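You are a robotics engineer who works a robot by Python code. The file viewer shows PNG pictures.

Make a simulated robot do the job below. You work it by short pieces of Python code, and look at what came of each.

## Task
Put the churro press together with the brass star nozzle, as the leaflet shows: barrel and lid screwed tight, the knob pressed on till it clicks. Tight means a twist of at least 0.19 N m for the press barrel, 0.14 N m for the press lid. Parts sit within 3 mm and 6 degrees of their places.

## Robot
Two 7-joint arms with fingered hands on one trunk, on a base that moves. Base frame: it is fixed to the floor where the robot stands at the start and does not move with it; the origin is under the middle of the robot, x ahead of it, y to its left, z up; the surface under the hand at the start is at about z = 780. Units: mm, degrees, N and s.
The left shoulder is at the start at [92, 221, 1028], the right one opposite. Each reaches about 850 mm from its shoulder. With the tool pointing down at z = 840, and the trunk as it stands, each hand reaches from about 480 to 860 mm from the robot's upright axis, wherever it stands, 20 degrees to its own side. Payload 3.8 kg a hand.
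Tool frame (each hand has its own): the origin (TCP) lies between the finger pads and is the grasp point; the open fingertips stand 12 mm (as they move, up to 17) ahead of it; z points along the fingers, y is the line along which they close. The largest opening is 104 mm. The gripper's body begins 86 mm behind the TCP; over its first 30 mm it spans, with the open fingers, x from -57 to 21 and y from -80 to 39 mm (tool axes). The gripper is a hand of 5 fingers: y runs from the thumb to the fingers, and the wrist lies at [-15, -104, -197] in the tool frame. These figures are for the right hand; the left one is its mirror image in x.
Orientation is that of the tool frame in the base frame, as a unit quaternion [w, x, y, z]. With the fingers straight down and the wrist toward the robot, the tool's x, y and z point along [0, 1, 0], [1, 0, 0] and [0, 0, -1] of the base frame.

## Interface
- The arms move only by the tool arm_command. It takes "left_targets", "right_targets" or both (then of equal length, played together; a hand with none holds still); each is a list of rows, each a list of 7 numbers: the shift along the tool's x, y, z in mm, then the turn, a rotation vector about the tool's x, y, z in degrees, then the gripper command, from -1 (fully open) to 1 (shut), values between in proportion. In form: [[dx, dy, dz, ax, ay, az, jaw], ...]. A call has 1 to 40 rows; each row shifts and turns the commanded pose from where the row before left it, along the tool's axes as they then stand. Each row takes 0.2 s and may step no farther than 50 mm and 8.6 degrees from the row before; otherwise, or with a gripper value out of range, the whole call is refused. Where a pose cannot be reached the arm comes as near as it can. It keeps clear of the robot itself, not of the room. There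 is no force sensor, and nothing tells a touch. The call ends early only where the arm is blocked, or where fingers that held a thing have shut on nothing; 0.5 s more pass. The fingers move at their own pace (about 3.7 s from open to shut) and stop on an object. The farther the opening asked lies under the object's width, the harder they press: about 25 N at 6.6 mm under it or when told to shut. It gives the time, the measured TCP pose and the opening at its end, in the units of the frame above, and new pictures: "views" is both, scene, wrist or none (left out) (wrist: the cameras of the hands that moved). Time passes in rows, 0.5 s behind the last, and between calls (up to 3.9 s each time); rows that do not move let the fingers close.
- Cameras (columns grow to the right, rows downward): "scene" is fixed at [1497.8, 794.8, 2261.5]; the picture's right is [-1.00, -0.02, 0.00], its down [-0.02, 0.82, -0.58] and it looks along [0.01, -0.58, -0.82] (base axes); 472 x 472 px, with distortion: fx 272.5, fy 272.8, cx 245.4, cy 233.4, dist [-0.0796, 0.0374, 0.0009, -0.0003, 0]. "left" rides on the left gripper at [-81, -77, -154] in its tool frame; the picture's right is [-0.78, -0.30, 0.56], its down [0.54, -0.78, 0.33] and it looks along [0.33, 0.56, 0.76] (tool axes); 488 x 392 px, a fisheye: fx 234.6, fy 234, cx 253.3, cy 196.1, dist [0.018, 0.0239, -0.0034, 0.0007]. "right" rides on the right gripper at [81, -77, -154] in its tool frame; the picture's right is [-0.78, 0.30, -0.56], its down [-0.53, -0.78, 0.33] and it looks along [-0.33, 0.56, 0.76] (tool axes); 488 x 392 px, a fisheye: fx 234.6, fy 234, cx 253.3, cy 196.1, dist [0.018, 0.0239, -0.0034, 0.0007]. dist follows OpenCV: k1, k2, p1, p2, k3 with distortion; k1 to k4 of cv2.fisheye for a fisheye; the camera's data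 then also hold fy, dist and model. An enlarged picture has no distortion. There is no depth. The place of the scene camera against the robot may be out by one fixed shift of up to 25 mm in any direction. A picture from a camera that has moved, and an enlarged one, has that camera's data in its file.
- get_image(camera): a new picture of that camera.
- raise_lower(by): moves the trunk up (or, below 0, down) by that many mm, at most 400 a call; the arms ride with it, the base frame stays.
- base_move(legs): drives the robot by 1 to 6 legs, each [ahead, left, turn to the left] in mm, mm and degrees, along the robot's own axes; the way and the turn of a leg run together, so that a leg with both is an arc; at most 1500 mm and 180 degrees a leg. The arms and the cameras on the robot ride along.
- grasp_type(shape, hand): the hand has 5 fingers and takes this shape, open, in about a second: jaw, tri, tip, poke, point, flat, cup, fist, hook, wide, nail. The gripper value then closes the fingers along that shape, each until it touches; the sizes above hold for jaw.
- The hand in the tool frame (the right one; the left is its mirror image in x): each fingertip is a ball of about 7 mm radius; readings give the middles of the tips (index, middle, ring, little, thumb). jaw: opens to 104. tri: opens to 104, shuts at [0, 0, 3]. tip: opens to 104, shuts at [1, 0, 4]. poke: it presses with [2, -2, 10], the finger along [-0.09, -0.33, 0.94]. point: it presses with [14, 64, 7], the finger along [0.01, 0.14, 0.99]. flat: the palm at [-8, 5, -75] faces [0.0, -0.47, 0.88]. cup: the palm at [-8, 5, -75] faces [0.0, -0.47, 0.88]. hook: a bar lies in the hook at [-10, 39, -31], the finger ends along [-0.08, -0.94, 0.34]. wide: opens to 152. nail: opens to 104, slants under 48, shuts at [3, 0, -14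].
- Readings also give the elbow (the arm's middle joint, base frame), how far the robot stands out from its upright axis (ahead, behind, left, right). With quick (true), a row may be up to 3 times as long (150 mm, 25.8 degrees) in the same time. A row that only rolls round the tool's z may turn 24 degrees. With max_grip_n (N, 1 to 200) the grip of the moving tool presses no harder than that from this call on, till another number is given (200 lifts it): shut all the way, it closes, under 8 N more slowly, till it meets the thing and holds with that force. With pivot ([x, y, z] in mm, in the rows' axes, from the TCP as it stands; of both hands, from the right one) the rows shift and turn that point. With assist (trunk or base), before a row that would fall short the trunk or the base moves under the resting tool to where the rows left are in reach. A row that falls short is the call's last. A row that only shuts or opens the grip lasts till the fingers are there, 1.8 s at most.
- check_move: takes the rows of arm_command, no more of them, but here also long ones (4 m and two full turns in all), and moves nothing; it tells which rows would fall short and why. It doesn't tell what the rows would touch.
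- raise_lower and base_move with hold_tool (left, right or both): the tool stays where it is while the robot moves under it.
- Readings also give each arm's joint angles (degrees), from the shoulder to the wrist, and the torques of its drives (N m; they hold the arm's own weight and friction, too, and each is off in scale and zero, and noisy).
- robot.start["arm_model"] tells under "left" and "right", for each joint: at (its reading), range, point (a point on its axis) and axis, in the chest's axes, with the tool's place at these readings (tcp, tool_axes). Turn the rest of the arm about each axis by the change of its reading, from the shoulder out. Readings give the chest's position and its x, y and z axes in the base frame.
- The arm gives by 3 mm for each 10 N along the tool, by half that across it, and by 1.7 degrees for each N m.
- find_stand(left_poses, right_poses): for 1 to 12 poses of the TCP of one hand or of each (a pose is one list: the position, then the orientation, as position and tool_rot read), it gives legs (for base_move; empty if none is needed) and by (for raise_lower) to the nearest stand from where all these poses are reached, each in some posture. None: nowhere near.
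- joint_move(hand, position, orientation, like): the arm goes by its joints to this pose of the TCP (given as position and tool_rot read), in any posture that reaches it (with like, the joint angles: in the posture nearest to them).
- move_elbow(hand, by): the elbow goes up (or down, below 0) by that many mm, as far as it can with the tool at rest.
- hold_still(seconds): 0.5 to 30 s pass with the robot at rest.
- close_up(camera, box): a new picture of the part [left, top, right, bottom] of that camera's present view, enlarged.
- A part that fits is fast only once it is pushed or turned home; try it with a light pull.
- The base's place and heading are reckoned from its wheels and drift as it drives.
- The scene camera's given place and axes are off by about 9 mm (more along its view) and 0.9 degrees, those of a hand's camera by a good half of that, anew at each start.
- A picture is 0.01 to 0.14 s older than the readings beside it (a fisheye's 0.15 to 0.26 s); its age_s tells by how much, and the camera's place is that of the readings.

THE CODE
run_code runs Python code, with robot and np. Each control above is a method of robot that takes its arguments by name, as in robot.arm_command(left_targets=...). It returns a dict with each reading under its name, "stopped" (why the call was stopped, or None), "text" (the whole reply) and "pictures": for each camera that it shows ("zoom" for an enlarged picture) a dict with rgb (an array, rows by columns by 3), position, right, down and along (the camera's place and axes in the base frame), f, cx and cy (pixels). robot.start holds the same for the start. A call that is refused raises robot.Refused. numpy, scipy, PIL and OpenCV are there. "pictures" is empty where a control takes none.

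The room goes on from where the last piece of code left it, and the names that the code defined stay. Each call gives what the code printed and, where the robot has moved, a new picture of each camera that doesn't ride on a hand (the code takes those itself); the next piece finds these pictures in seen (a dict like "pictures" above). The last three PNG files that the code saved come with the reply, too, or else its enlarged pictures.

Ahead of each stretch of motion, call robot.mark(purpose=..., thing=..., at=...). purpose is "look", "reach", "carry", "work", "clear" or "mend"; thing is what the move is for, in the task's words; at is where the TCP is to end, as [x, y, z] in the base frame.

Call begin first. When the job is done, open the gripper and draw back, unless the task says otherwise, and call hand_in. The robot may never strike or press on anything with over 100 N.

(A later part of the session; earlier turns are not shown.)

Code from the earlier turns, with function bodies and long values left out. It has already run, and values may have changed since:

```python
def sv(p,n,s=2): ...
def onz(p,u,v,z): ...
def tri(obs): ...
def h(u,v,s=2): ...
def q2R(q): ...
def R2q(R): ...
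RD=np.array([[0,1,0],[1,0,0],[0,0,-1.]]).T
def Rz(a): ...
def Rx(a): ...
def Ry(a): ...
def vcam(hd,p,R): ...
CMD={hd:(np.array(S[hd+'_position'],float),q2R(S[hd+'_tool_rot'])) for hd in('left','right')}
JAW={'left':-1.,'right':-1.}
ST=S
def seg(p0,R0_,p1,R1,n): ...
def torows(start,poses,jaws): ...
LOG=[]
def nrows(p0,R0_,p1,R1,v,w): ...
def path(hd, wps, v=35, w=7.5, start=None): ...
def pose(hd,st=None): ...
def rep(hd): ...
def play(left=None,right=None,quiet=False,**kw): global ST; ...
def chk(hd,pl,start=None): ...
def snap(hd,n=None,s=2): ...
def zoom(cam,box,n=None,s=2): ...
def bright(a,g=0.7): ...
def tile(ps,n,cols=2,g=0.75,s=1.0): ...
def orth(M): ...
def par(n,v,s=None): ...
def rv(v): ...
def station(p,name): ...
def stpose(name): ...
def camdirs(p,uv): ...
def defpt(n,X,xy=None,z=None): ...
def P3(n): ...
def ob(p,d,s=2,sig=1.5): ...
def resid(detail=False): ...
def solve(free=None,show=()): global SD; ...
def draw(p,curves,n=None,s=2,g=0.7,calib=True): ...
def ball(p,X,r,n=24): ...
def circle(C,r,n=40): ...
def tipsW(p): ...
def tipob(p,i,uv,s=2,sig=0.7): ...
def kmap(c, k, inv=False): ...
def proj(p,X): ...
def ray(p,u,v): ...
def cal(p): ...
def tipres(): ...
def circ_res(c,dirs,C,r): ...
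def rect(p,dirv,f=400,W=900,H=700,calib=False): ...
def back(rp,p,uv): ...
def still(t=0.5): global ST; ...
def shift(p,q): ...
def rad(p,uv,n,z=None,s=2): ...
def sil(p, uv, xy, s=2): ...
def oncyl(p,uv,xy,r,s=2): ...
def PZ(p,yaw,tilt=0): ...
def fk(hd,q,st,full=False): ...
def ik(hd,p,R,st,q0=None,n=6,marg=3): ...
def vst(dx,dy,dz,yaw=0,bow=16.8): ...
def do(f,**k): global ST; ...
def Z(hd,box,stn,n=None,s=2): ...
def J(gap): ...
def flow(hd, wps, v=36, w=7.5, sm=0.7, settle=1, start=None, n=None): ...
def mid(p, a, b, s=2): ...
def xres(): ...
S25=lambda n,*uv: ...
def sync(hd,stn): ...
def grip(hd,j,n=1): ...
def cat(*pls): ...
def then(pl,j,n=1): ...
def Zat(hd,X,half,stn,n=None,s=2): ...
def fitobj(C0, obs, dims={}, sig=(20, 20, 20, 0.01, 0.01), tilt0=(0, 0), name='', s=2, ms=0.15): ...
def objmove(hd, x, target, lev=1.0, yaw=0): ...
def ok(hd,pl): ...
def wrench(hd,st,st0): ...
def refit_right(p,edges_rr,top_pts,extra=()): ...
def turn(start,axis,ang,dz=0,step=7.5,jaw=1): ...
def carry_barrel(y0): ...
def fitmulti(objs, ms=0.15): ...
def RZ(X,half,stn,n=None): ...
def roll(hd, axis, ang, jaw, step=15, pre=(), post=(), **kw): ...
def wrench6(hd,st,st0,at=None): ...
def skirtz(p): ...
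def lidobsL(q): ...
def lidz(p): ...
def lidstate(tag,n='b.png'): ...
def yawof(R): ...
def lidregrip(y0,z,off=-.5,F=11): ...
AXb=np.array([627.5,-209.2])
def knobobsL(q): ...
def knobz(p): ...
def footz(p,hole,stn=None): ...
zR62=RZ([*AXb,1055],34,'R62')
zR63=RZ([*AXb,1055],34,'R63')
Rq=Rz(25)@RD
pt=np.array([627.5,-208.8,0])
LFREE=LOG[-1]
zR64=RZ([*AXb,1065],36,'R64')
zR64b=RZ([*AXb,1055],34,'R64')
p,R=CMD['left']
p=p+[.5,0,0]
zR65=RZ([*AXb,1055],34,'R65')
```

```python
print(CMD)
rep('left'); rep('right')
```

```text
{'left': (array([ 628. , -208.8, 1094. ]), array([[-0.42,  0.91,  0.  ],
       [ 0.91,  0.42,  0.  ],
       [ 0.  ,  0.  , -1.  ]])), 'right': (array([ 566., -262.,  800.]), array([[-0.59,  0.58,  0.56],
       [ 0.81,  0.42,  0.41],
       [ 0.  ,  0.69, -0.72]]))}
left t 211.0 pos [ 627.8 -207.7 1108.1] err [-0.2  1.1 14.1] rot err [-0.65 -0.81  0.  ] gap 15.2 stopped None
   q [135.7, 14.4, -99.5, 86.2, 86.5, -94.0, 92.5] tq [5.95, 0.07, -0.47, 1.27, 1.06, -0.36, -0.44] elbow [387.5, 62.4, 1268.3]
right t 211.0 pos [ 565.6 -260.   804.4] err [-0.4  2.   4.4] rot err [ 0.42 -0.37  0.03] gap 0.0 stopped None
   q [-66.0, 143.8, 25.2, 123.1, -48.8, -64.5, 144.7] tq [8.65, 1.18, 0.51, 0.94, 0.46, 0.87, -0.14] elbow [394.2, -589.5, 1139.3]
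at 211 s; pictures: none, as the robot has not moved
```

```python
p,R=CMD['left']
robot.mark(purpose='work',thing='knob',at=[628,-208.8,1108])
play(left=ok('left',flow('left',[(p+[0,0,-7],R,JAW['left'])],v=3.5)))
print(wrench('left',ST,LFREE))
pz=RZ([*AXb,1055],34,'R66');knobz(pz)
snap('left','a.png'); snap('right','b.png')
```

```text
left t 212.3 pos [ 626.3 -208.4 1106.4] err [-1.7  0.4 19.4] rot err [-0.84 -1.1  -0.09] gap 13.8 stopped None
   q [135.4, 14.5, -99.4, 86.5, 86.1, -93.8, 92.9] tq [-2.73, -1.89, -5.61, 2.87, 1.76, -0.35, -0.63] elbow [390.7, 62.2, 1273.7]
[-8.83 -2.83 41.12]
station R66 cam-vs-tool [-0.7   0.55  0.4 ] [ 0.05 -0.08 -0.03]
knob line 1070.9 lid line 1009.26 knob foot above lid line 43.9
at 212 s; pictures: scene, a.png, b.png
```

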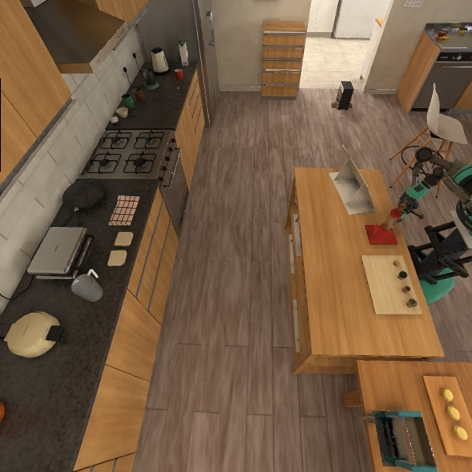

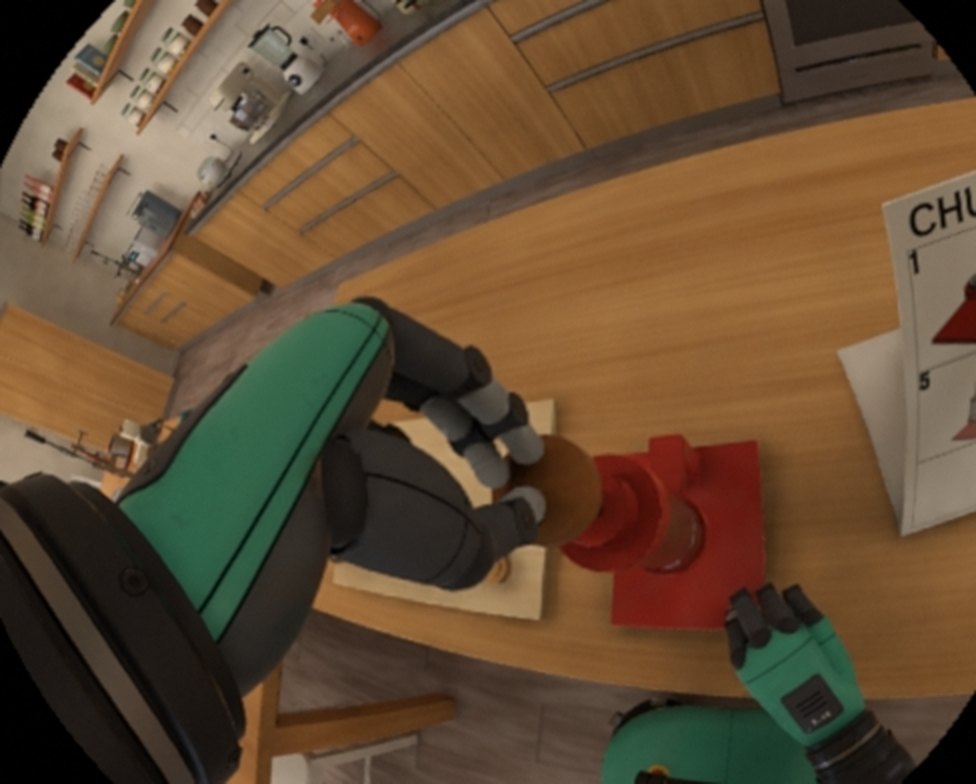

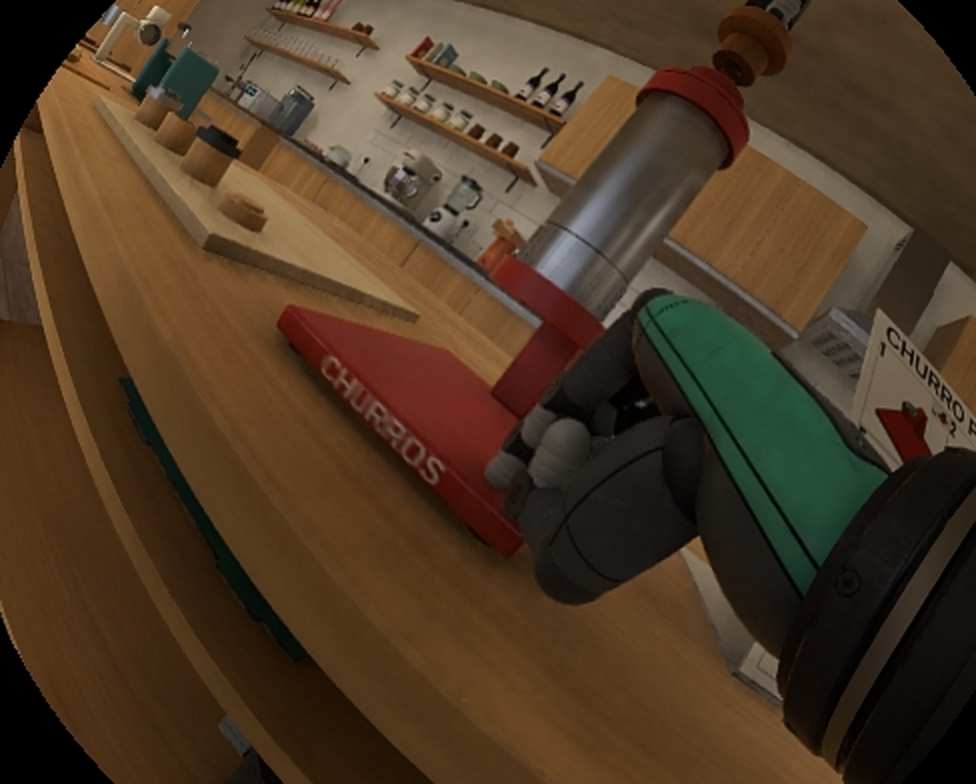

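```python
p,R=CMD['left']
robot.mark(purpose='clear',thing='knob',at=[570,-30,1160])
pl=flow('left',[([628,-208.8,1114],R,JAW['left'],12),([628,-208.8,1145],R,JAW['left'],24),([570,-30,1160],R,-1,36)])
play(left=ok('left',pl))
pz=RZ([*AXb,1055],34,'R67','b.png');knobz(pz)
snap('left','a.png')
```

```text
left t 215.7 pos [ 571.5  -28.  1159. ] err [ 1.5  2.  -1. ] rot err [-0.22 -0.13 -0.25] gap 98.2 stopped None
   q [144.8, 47.2, -97.9, 108.0, 88.9, -99.8, 79.9] tq [14.31, -3.09, 7.6, -3.2, -0.45, 0.36, -0.25] elbow [306.3, 207.1, 1260.7]
station R67 cam-vs-tool [ 1.07  1.31 -0.45] [-0.06  0.13 -0.14]
knob line 1072.2 lid line 1010.14 knob foot above lid line 44.4
at 216 s; pictures: scene, b.png, a.png
```

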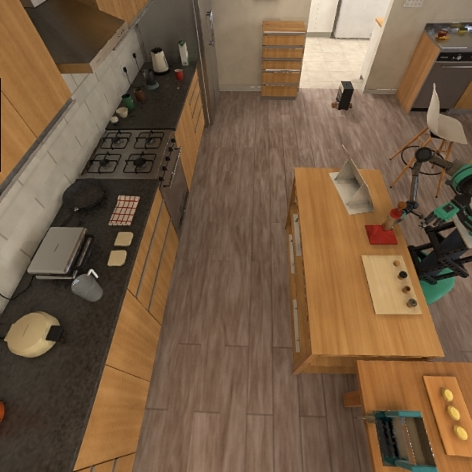

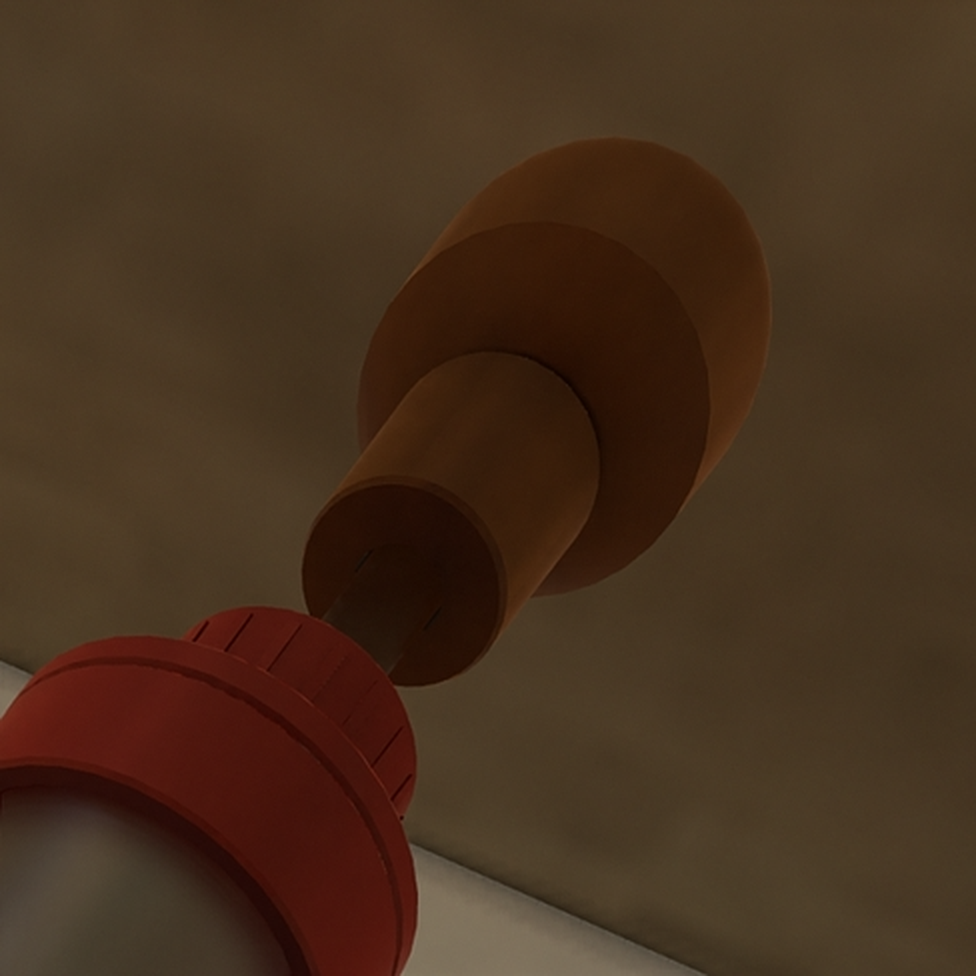

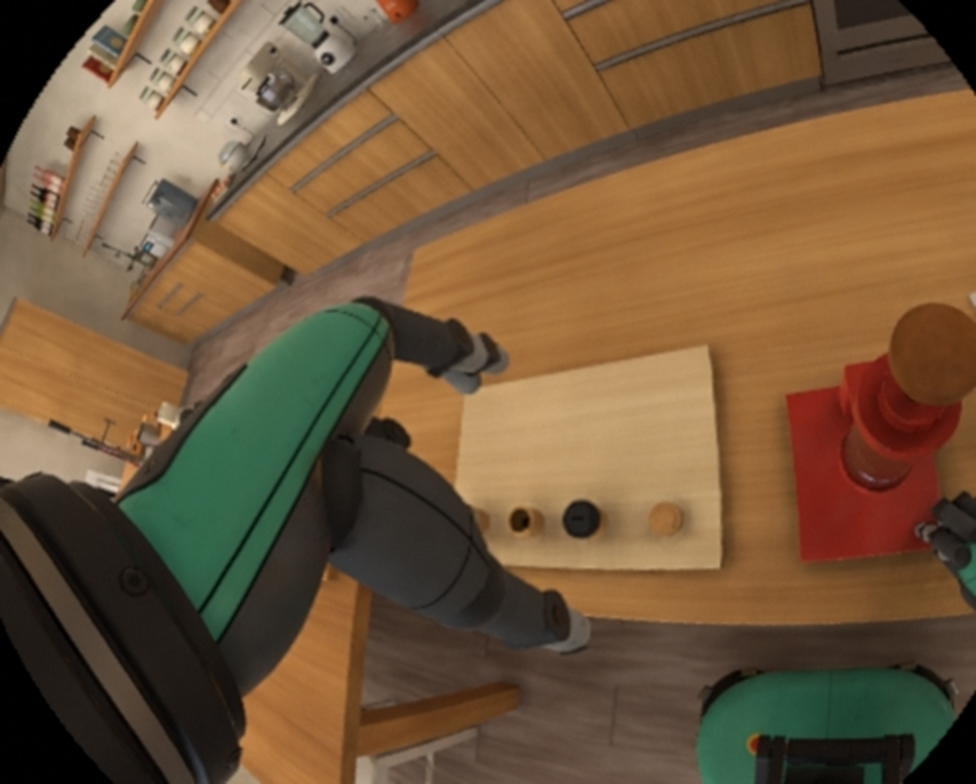

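```python
p,R=CMD['right']
for tgt in ([510,-310,880],[520,-320,860],[530,-330,860],[500,-330,850],[540,-330,870]):
    pl=flow('right',[([566,-262,825],R,-1,18),(tgt,R,-1,32)])
    print(tgt,chk('right',pl)[:300])
```

```text
[510, -310, 880] every row is in reach
right fingertips at the last pose, as now bent (base frame): [[506.0, -309.0, 877.0], [487.0, -337.0, 913.0], [490.0, -355.0, 916.0], [493.0, -369.0, 919.0], [482.0, -322.0, 908.0]]
[520, -320, 860] every row is in reach
right fingertips at the last pose, as now bent (base frame): [[516.0, -319.0, 857.0], [498.0, -347.0, 893.0], [500.0, -365.0, 896.0], [503.0, -379.0, 899.0], [492.0, -332.0, 888.0]]
[530, -330, 860] every row is in reach
right fingertips at the last pose, as now bent (base frame): [[526.0, -329.0, 857.0], [507.0, -357.0, 892.0], [510.0, -375.0, 895.0], [513.0, -389.0, 899.0], [502.0, -342.0, 888.0]]
[500, -330, 850] every row is in reach
right fingertips at the last pose, as now bent (base frame): [[496.0, -329.0, 847.0], [478.0, -357.0, 883.0], [480.0, -375.0, 886.0], [483.0, -389.0, 889.0], [472.0, -342.0, 878.0]]
[540, -330, 870] every row is in reach
right fingertips at the last pose, as now bent (base frame): [[536.0, -329.0, 867.0], [518.0, -357.0, 903.0], [520.0, -375.0, 906.0], [523.0, -389.0, 909.0], [512.0, -342.0, 898.0]]
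at 216 s; pictures: scene
```

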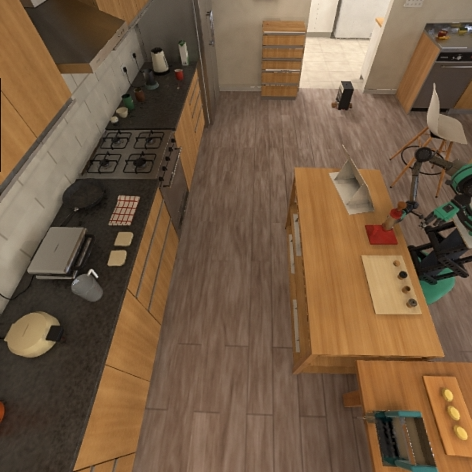

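```python
p,R=CMD['right']
robot.mark(purpose='clear',thing='churro press stand',at=[505,-310,880])
pl=flow('right',[([566,-262,825],R,-1,18),([505,-310,880],R,-1,32)])
play(right=ok('right',pl))
snap('right','a.png'); zoom('scene',[340,185,440,325],'b.png'); snap('left','c.png')
```

```text
right t 217.5 pos [ 504.9 -310.   880.1] err [-0.1  0.   0.1] rot err [0.17 0.04 0.05] gap 0.0 stopped None
   q [-41.5, 122.4, 7.9, 143.8, -55.5, -54.3, 137.9] tq [8.32, 4.59, 5.26, 1.14, -0.51, -0.61, 0.12] elbow [292.1, -671.8, 1183.9]
at 218 s; pictures: scene, a.png, b.png, c.png
```

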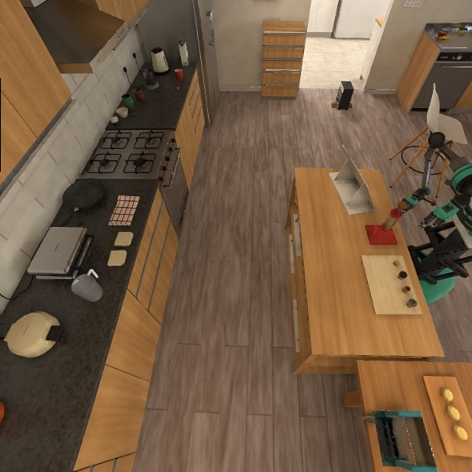

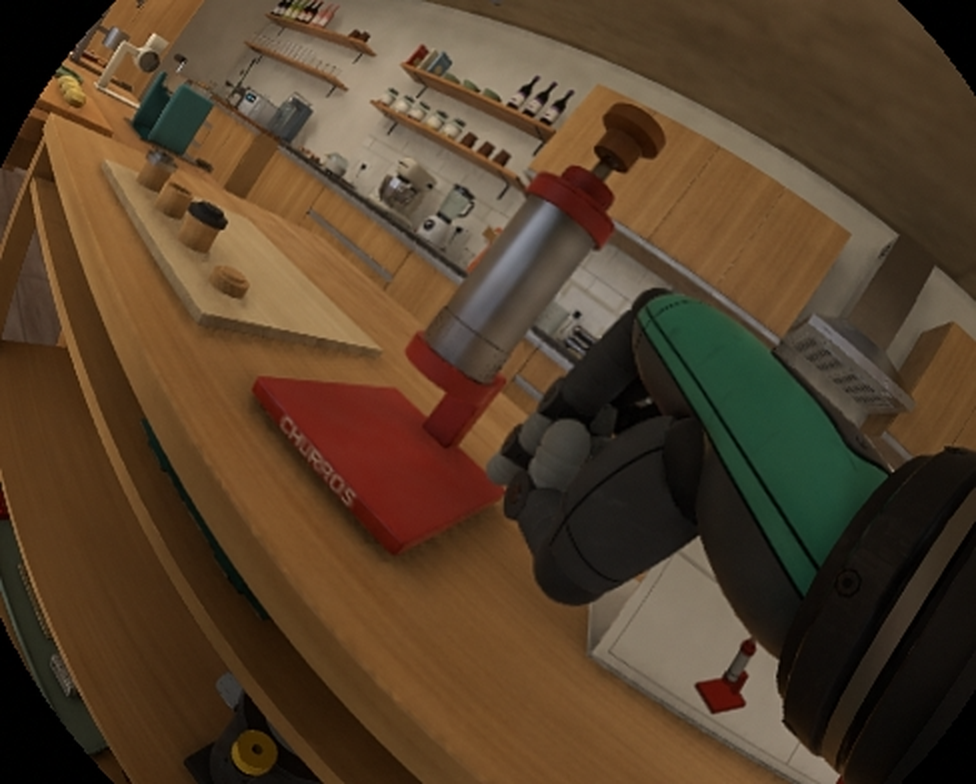

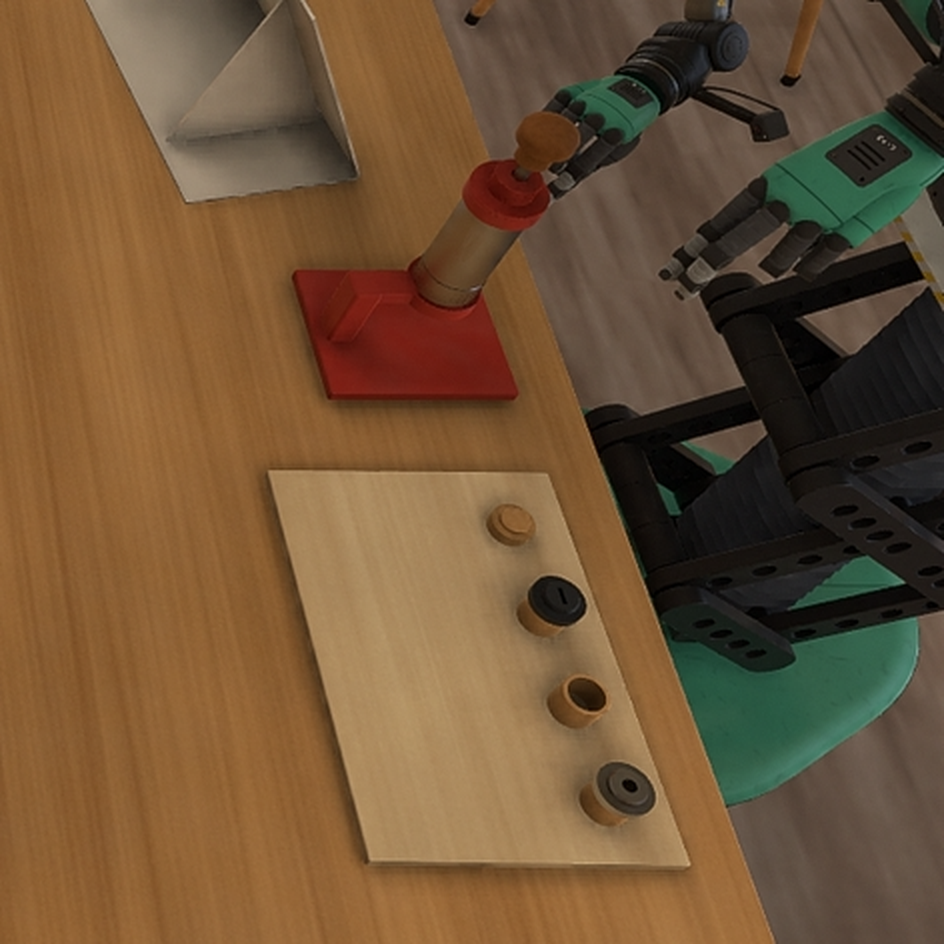

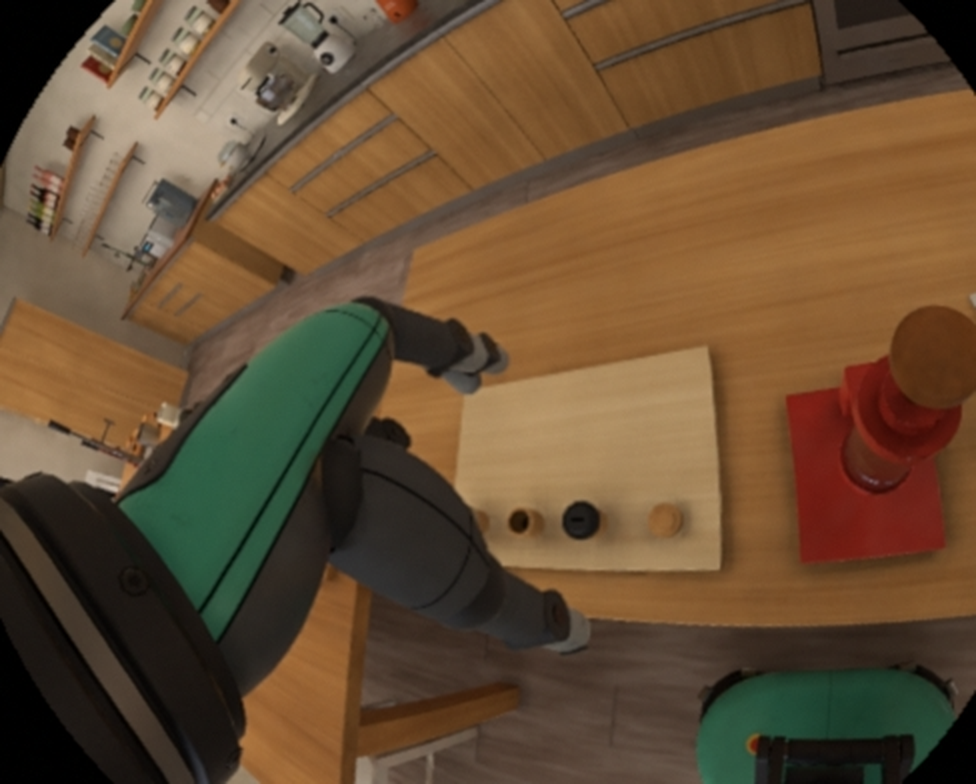

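Request:
hand_in()

```text
Handed in.
```

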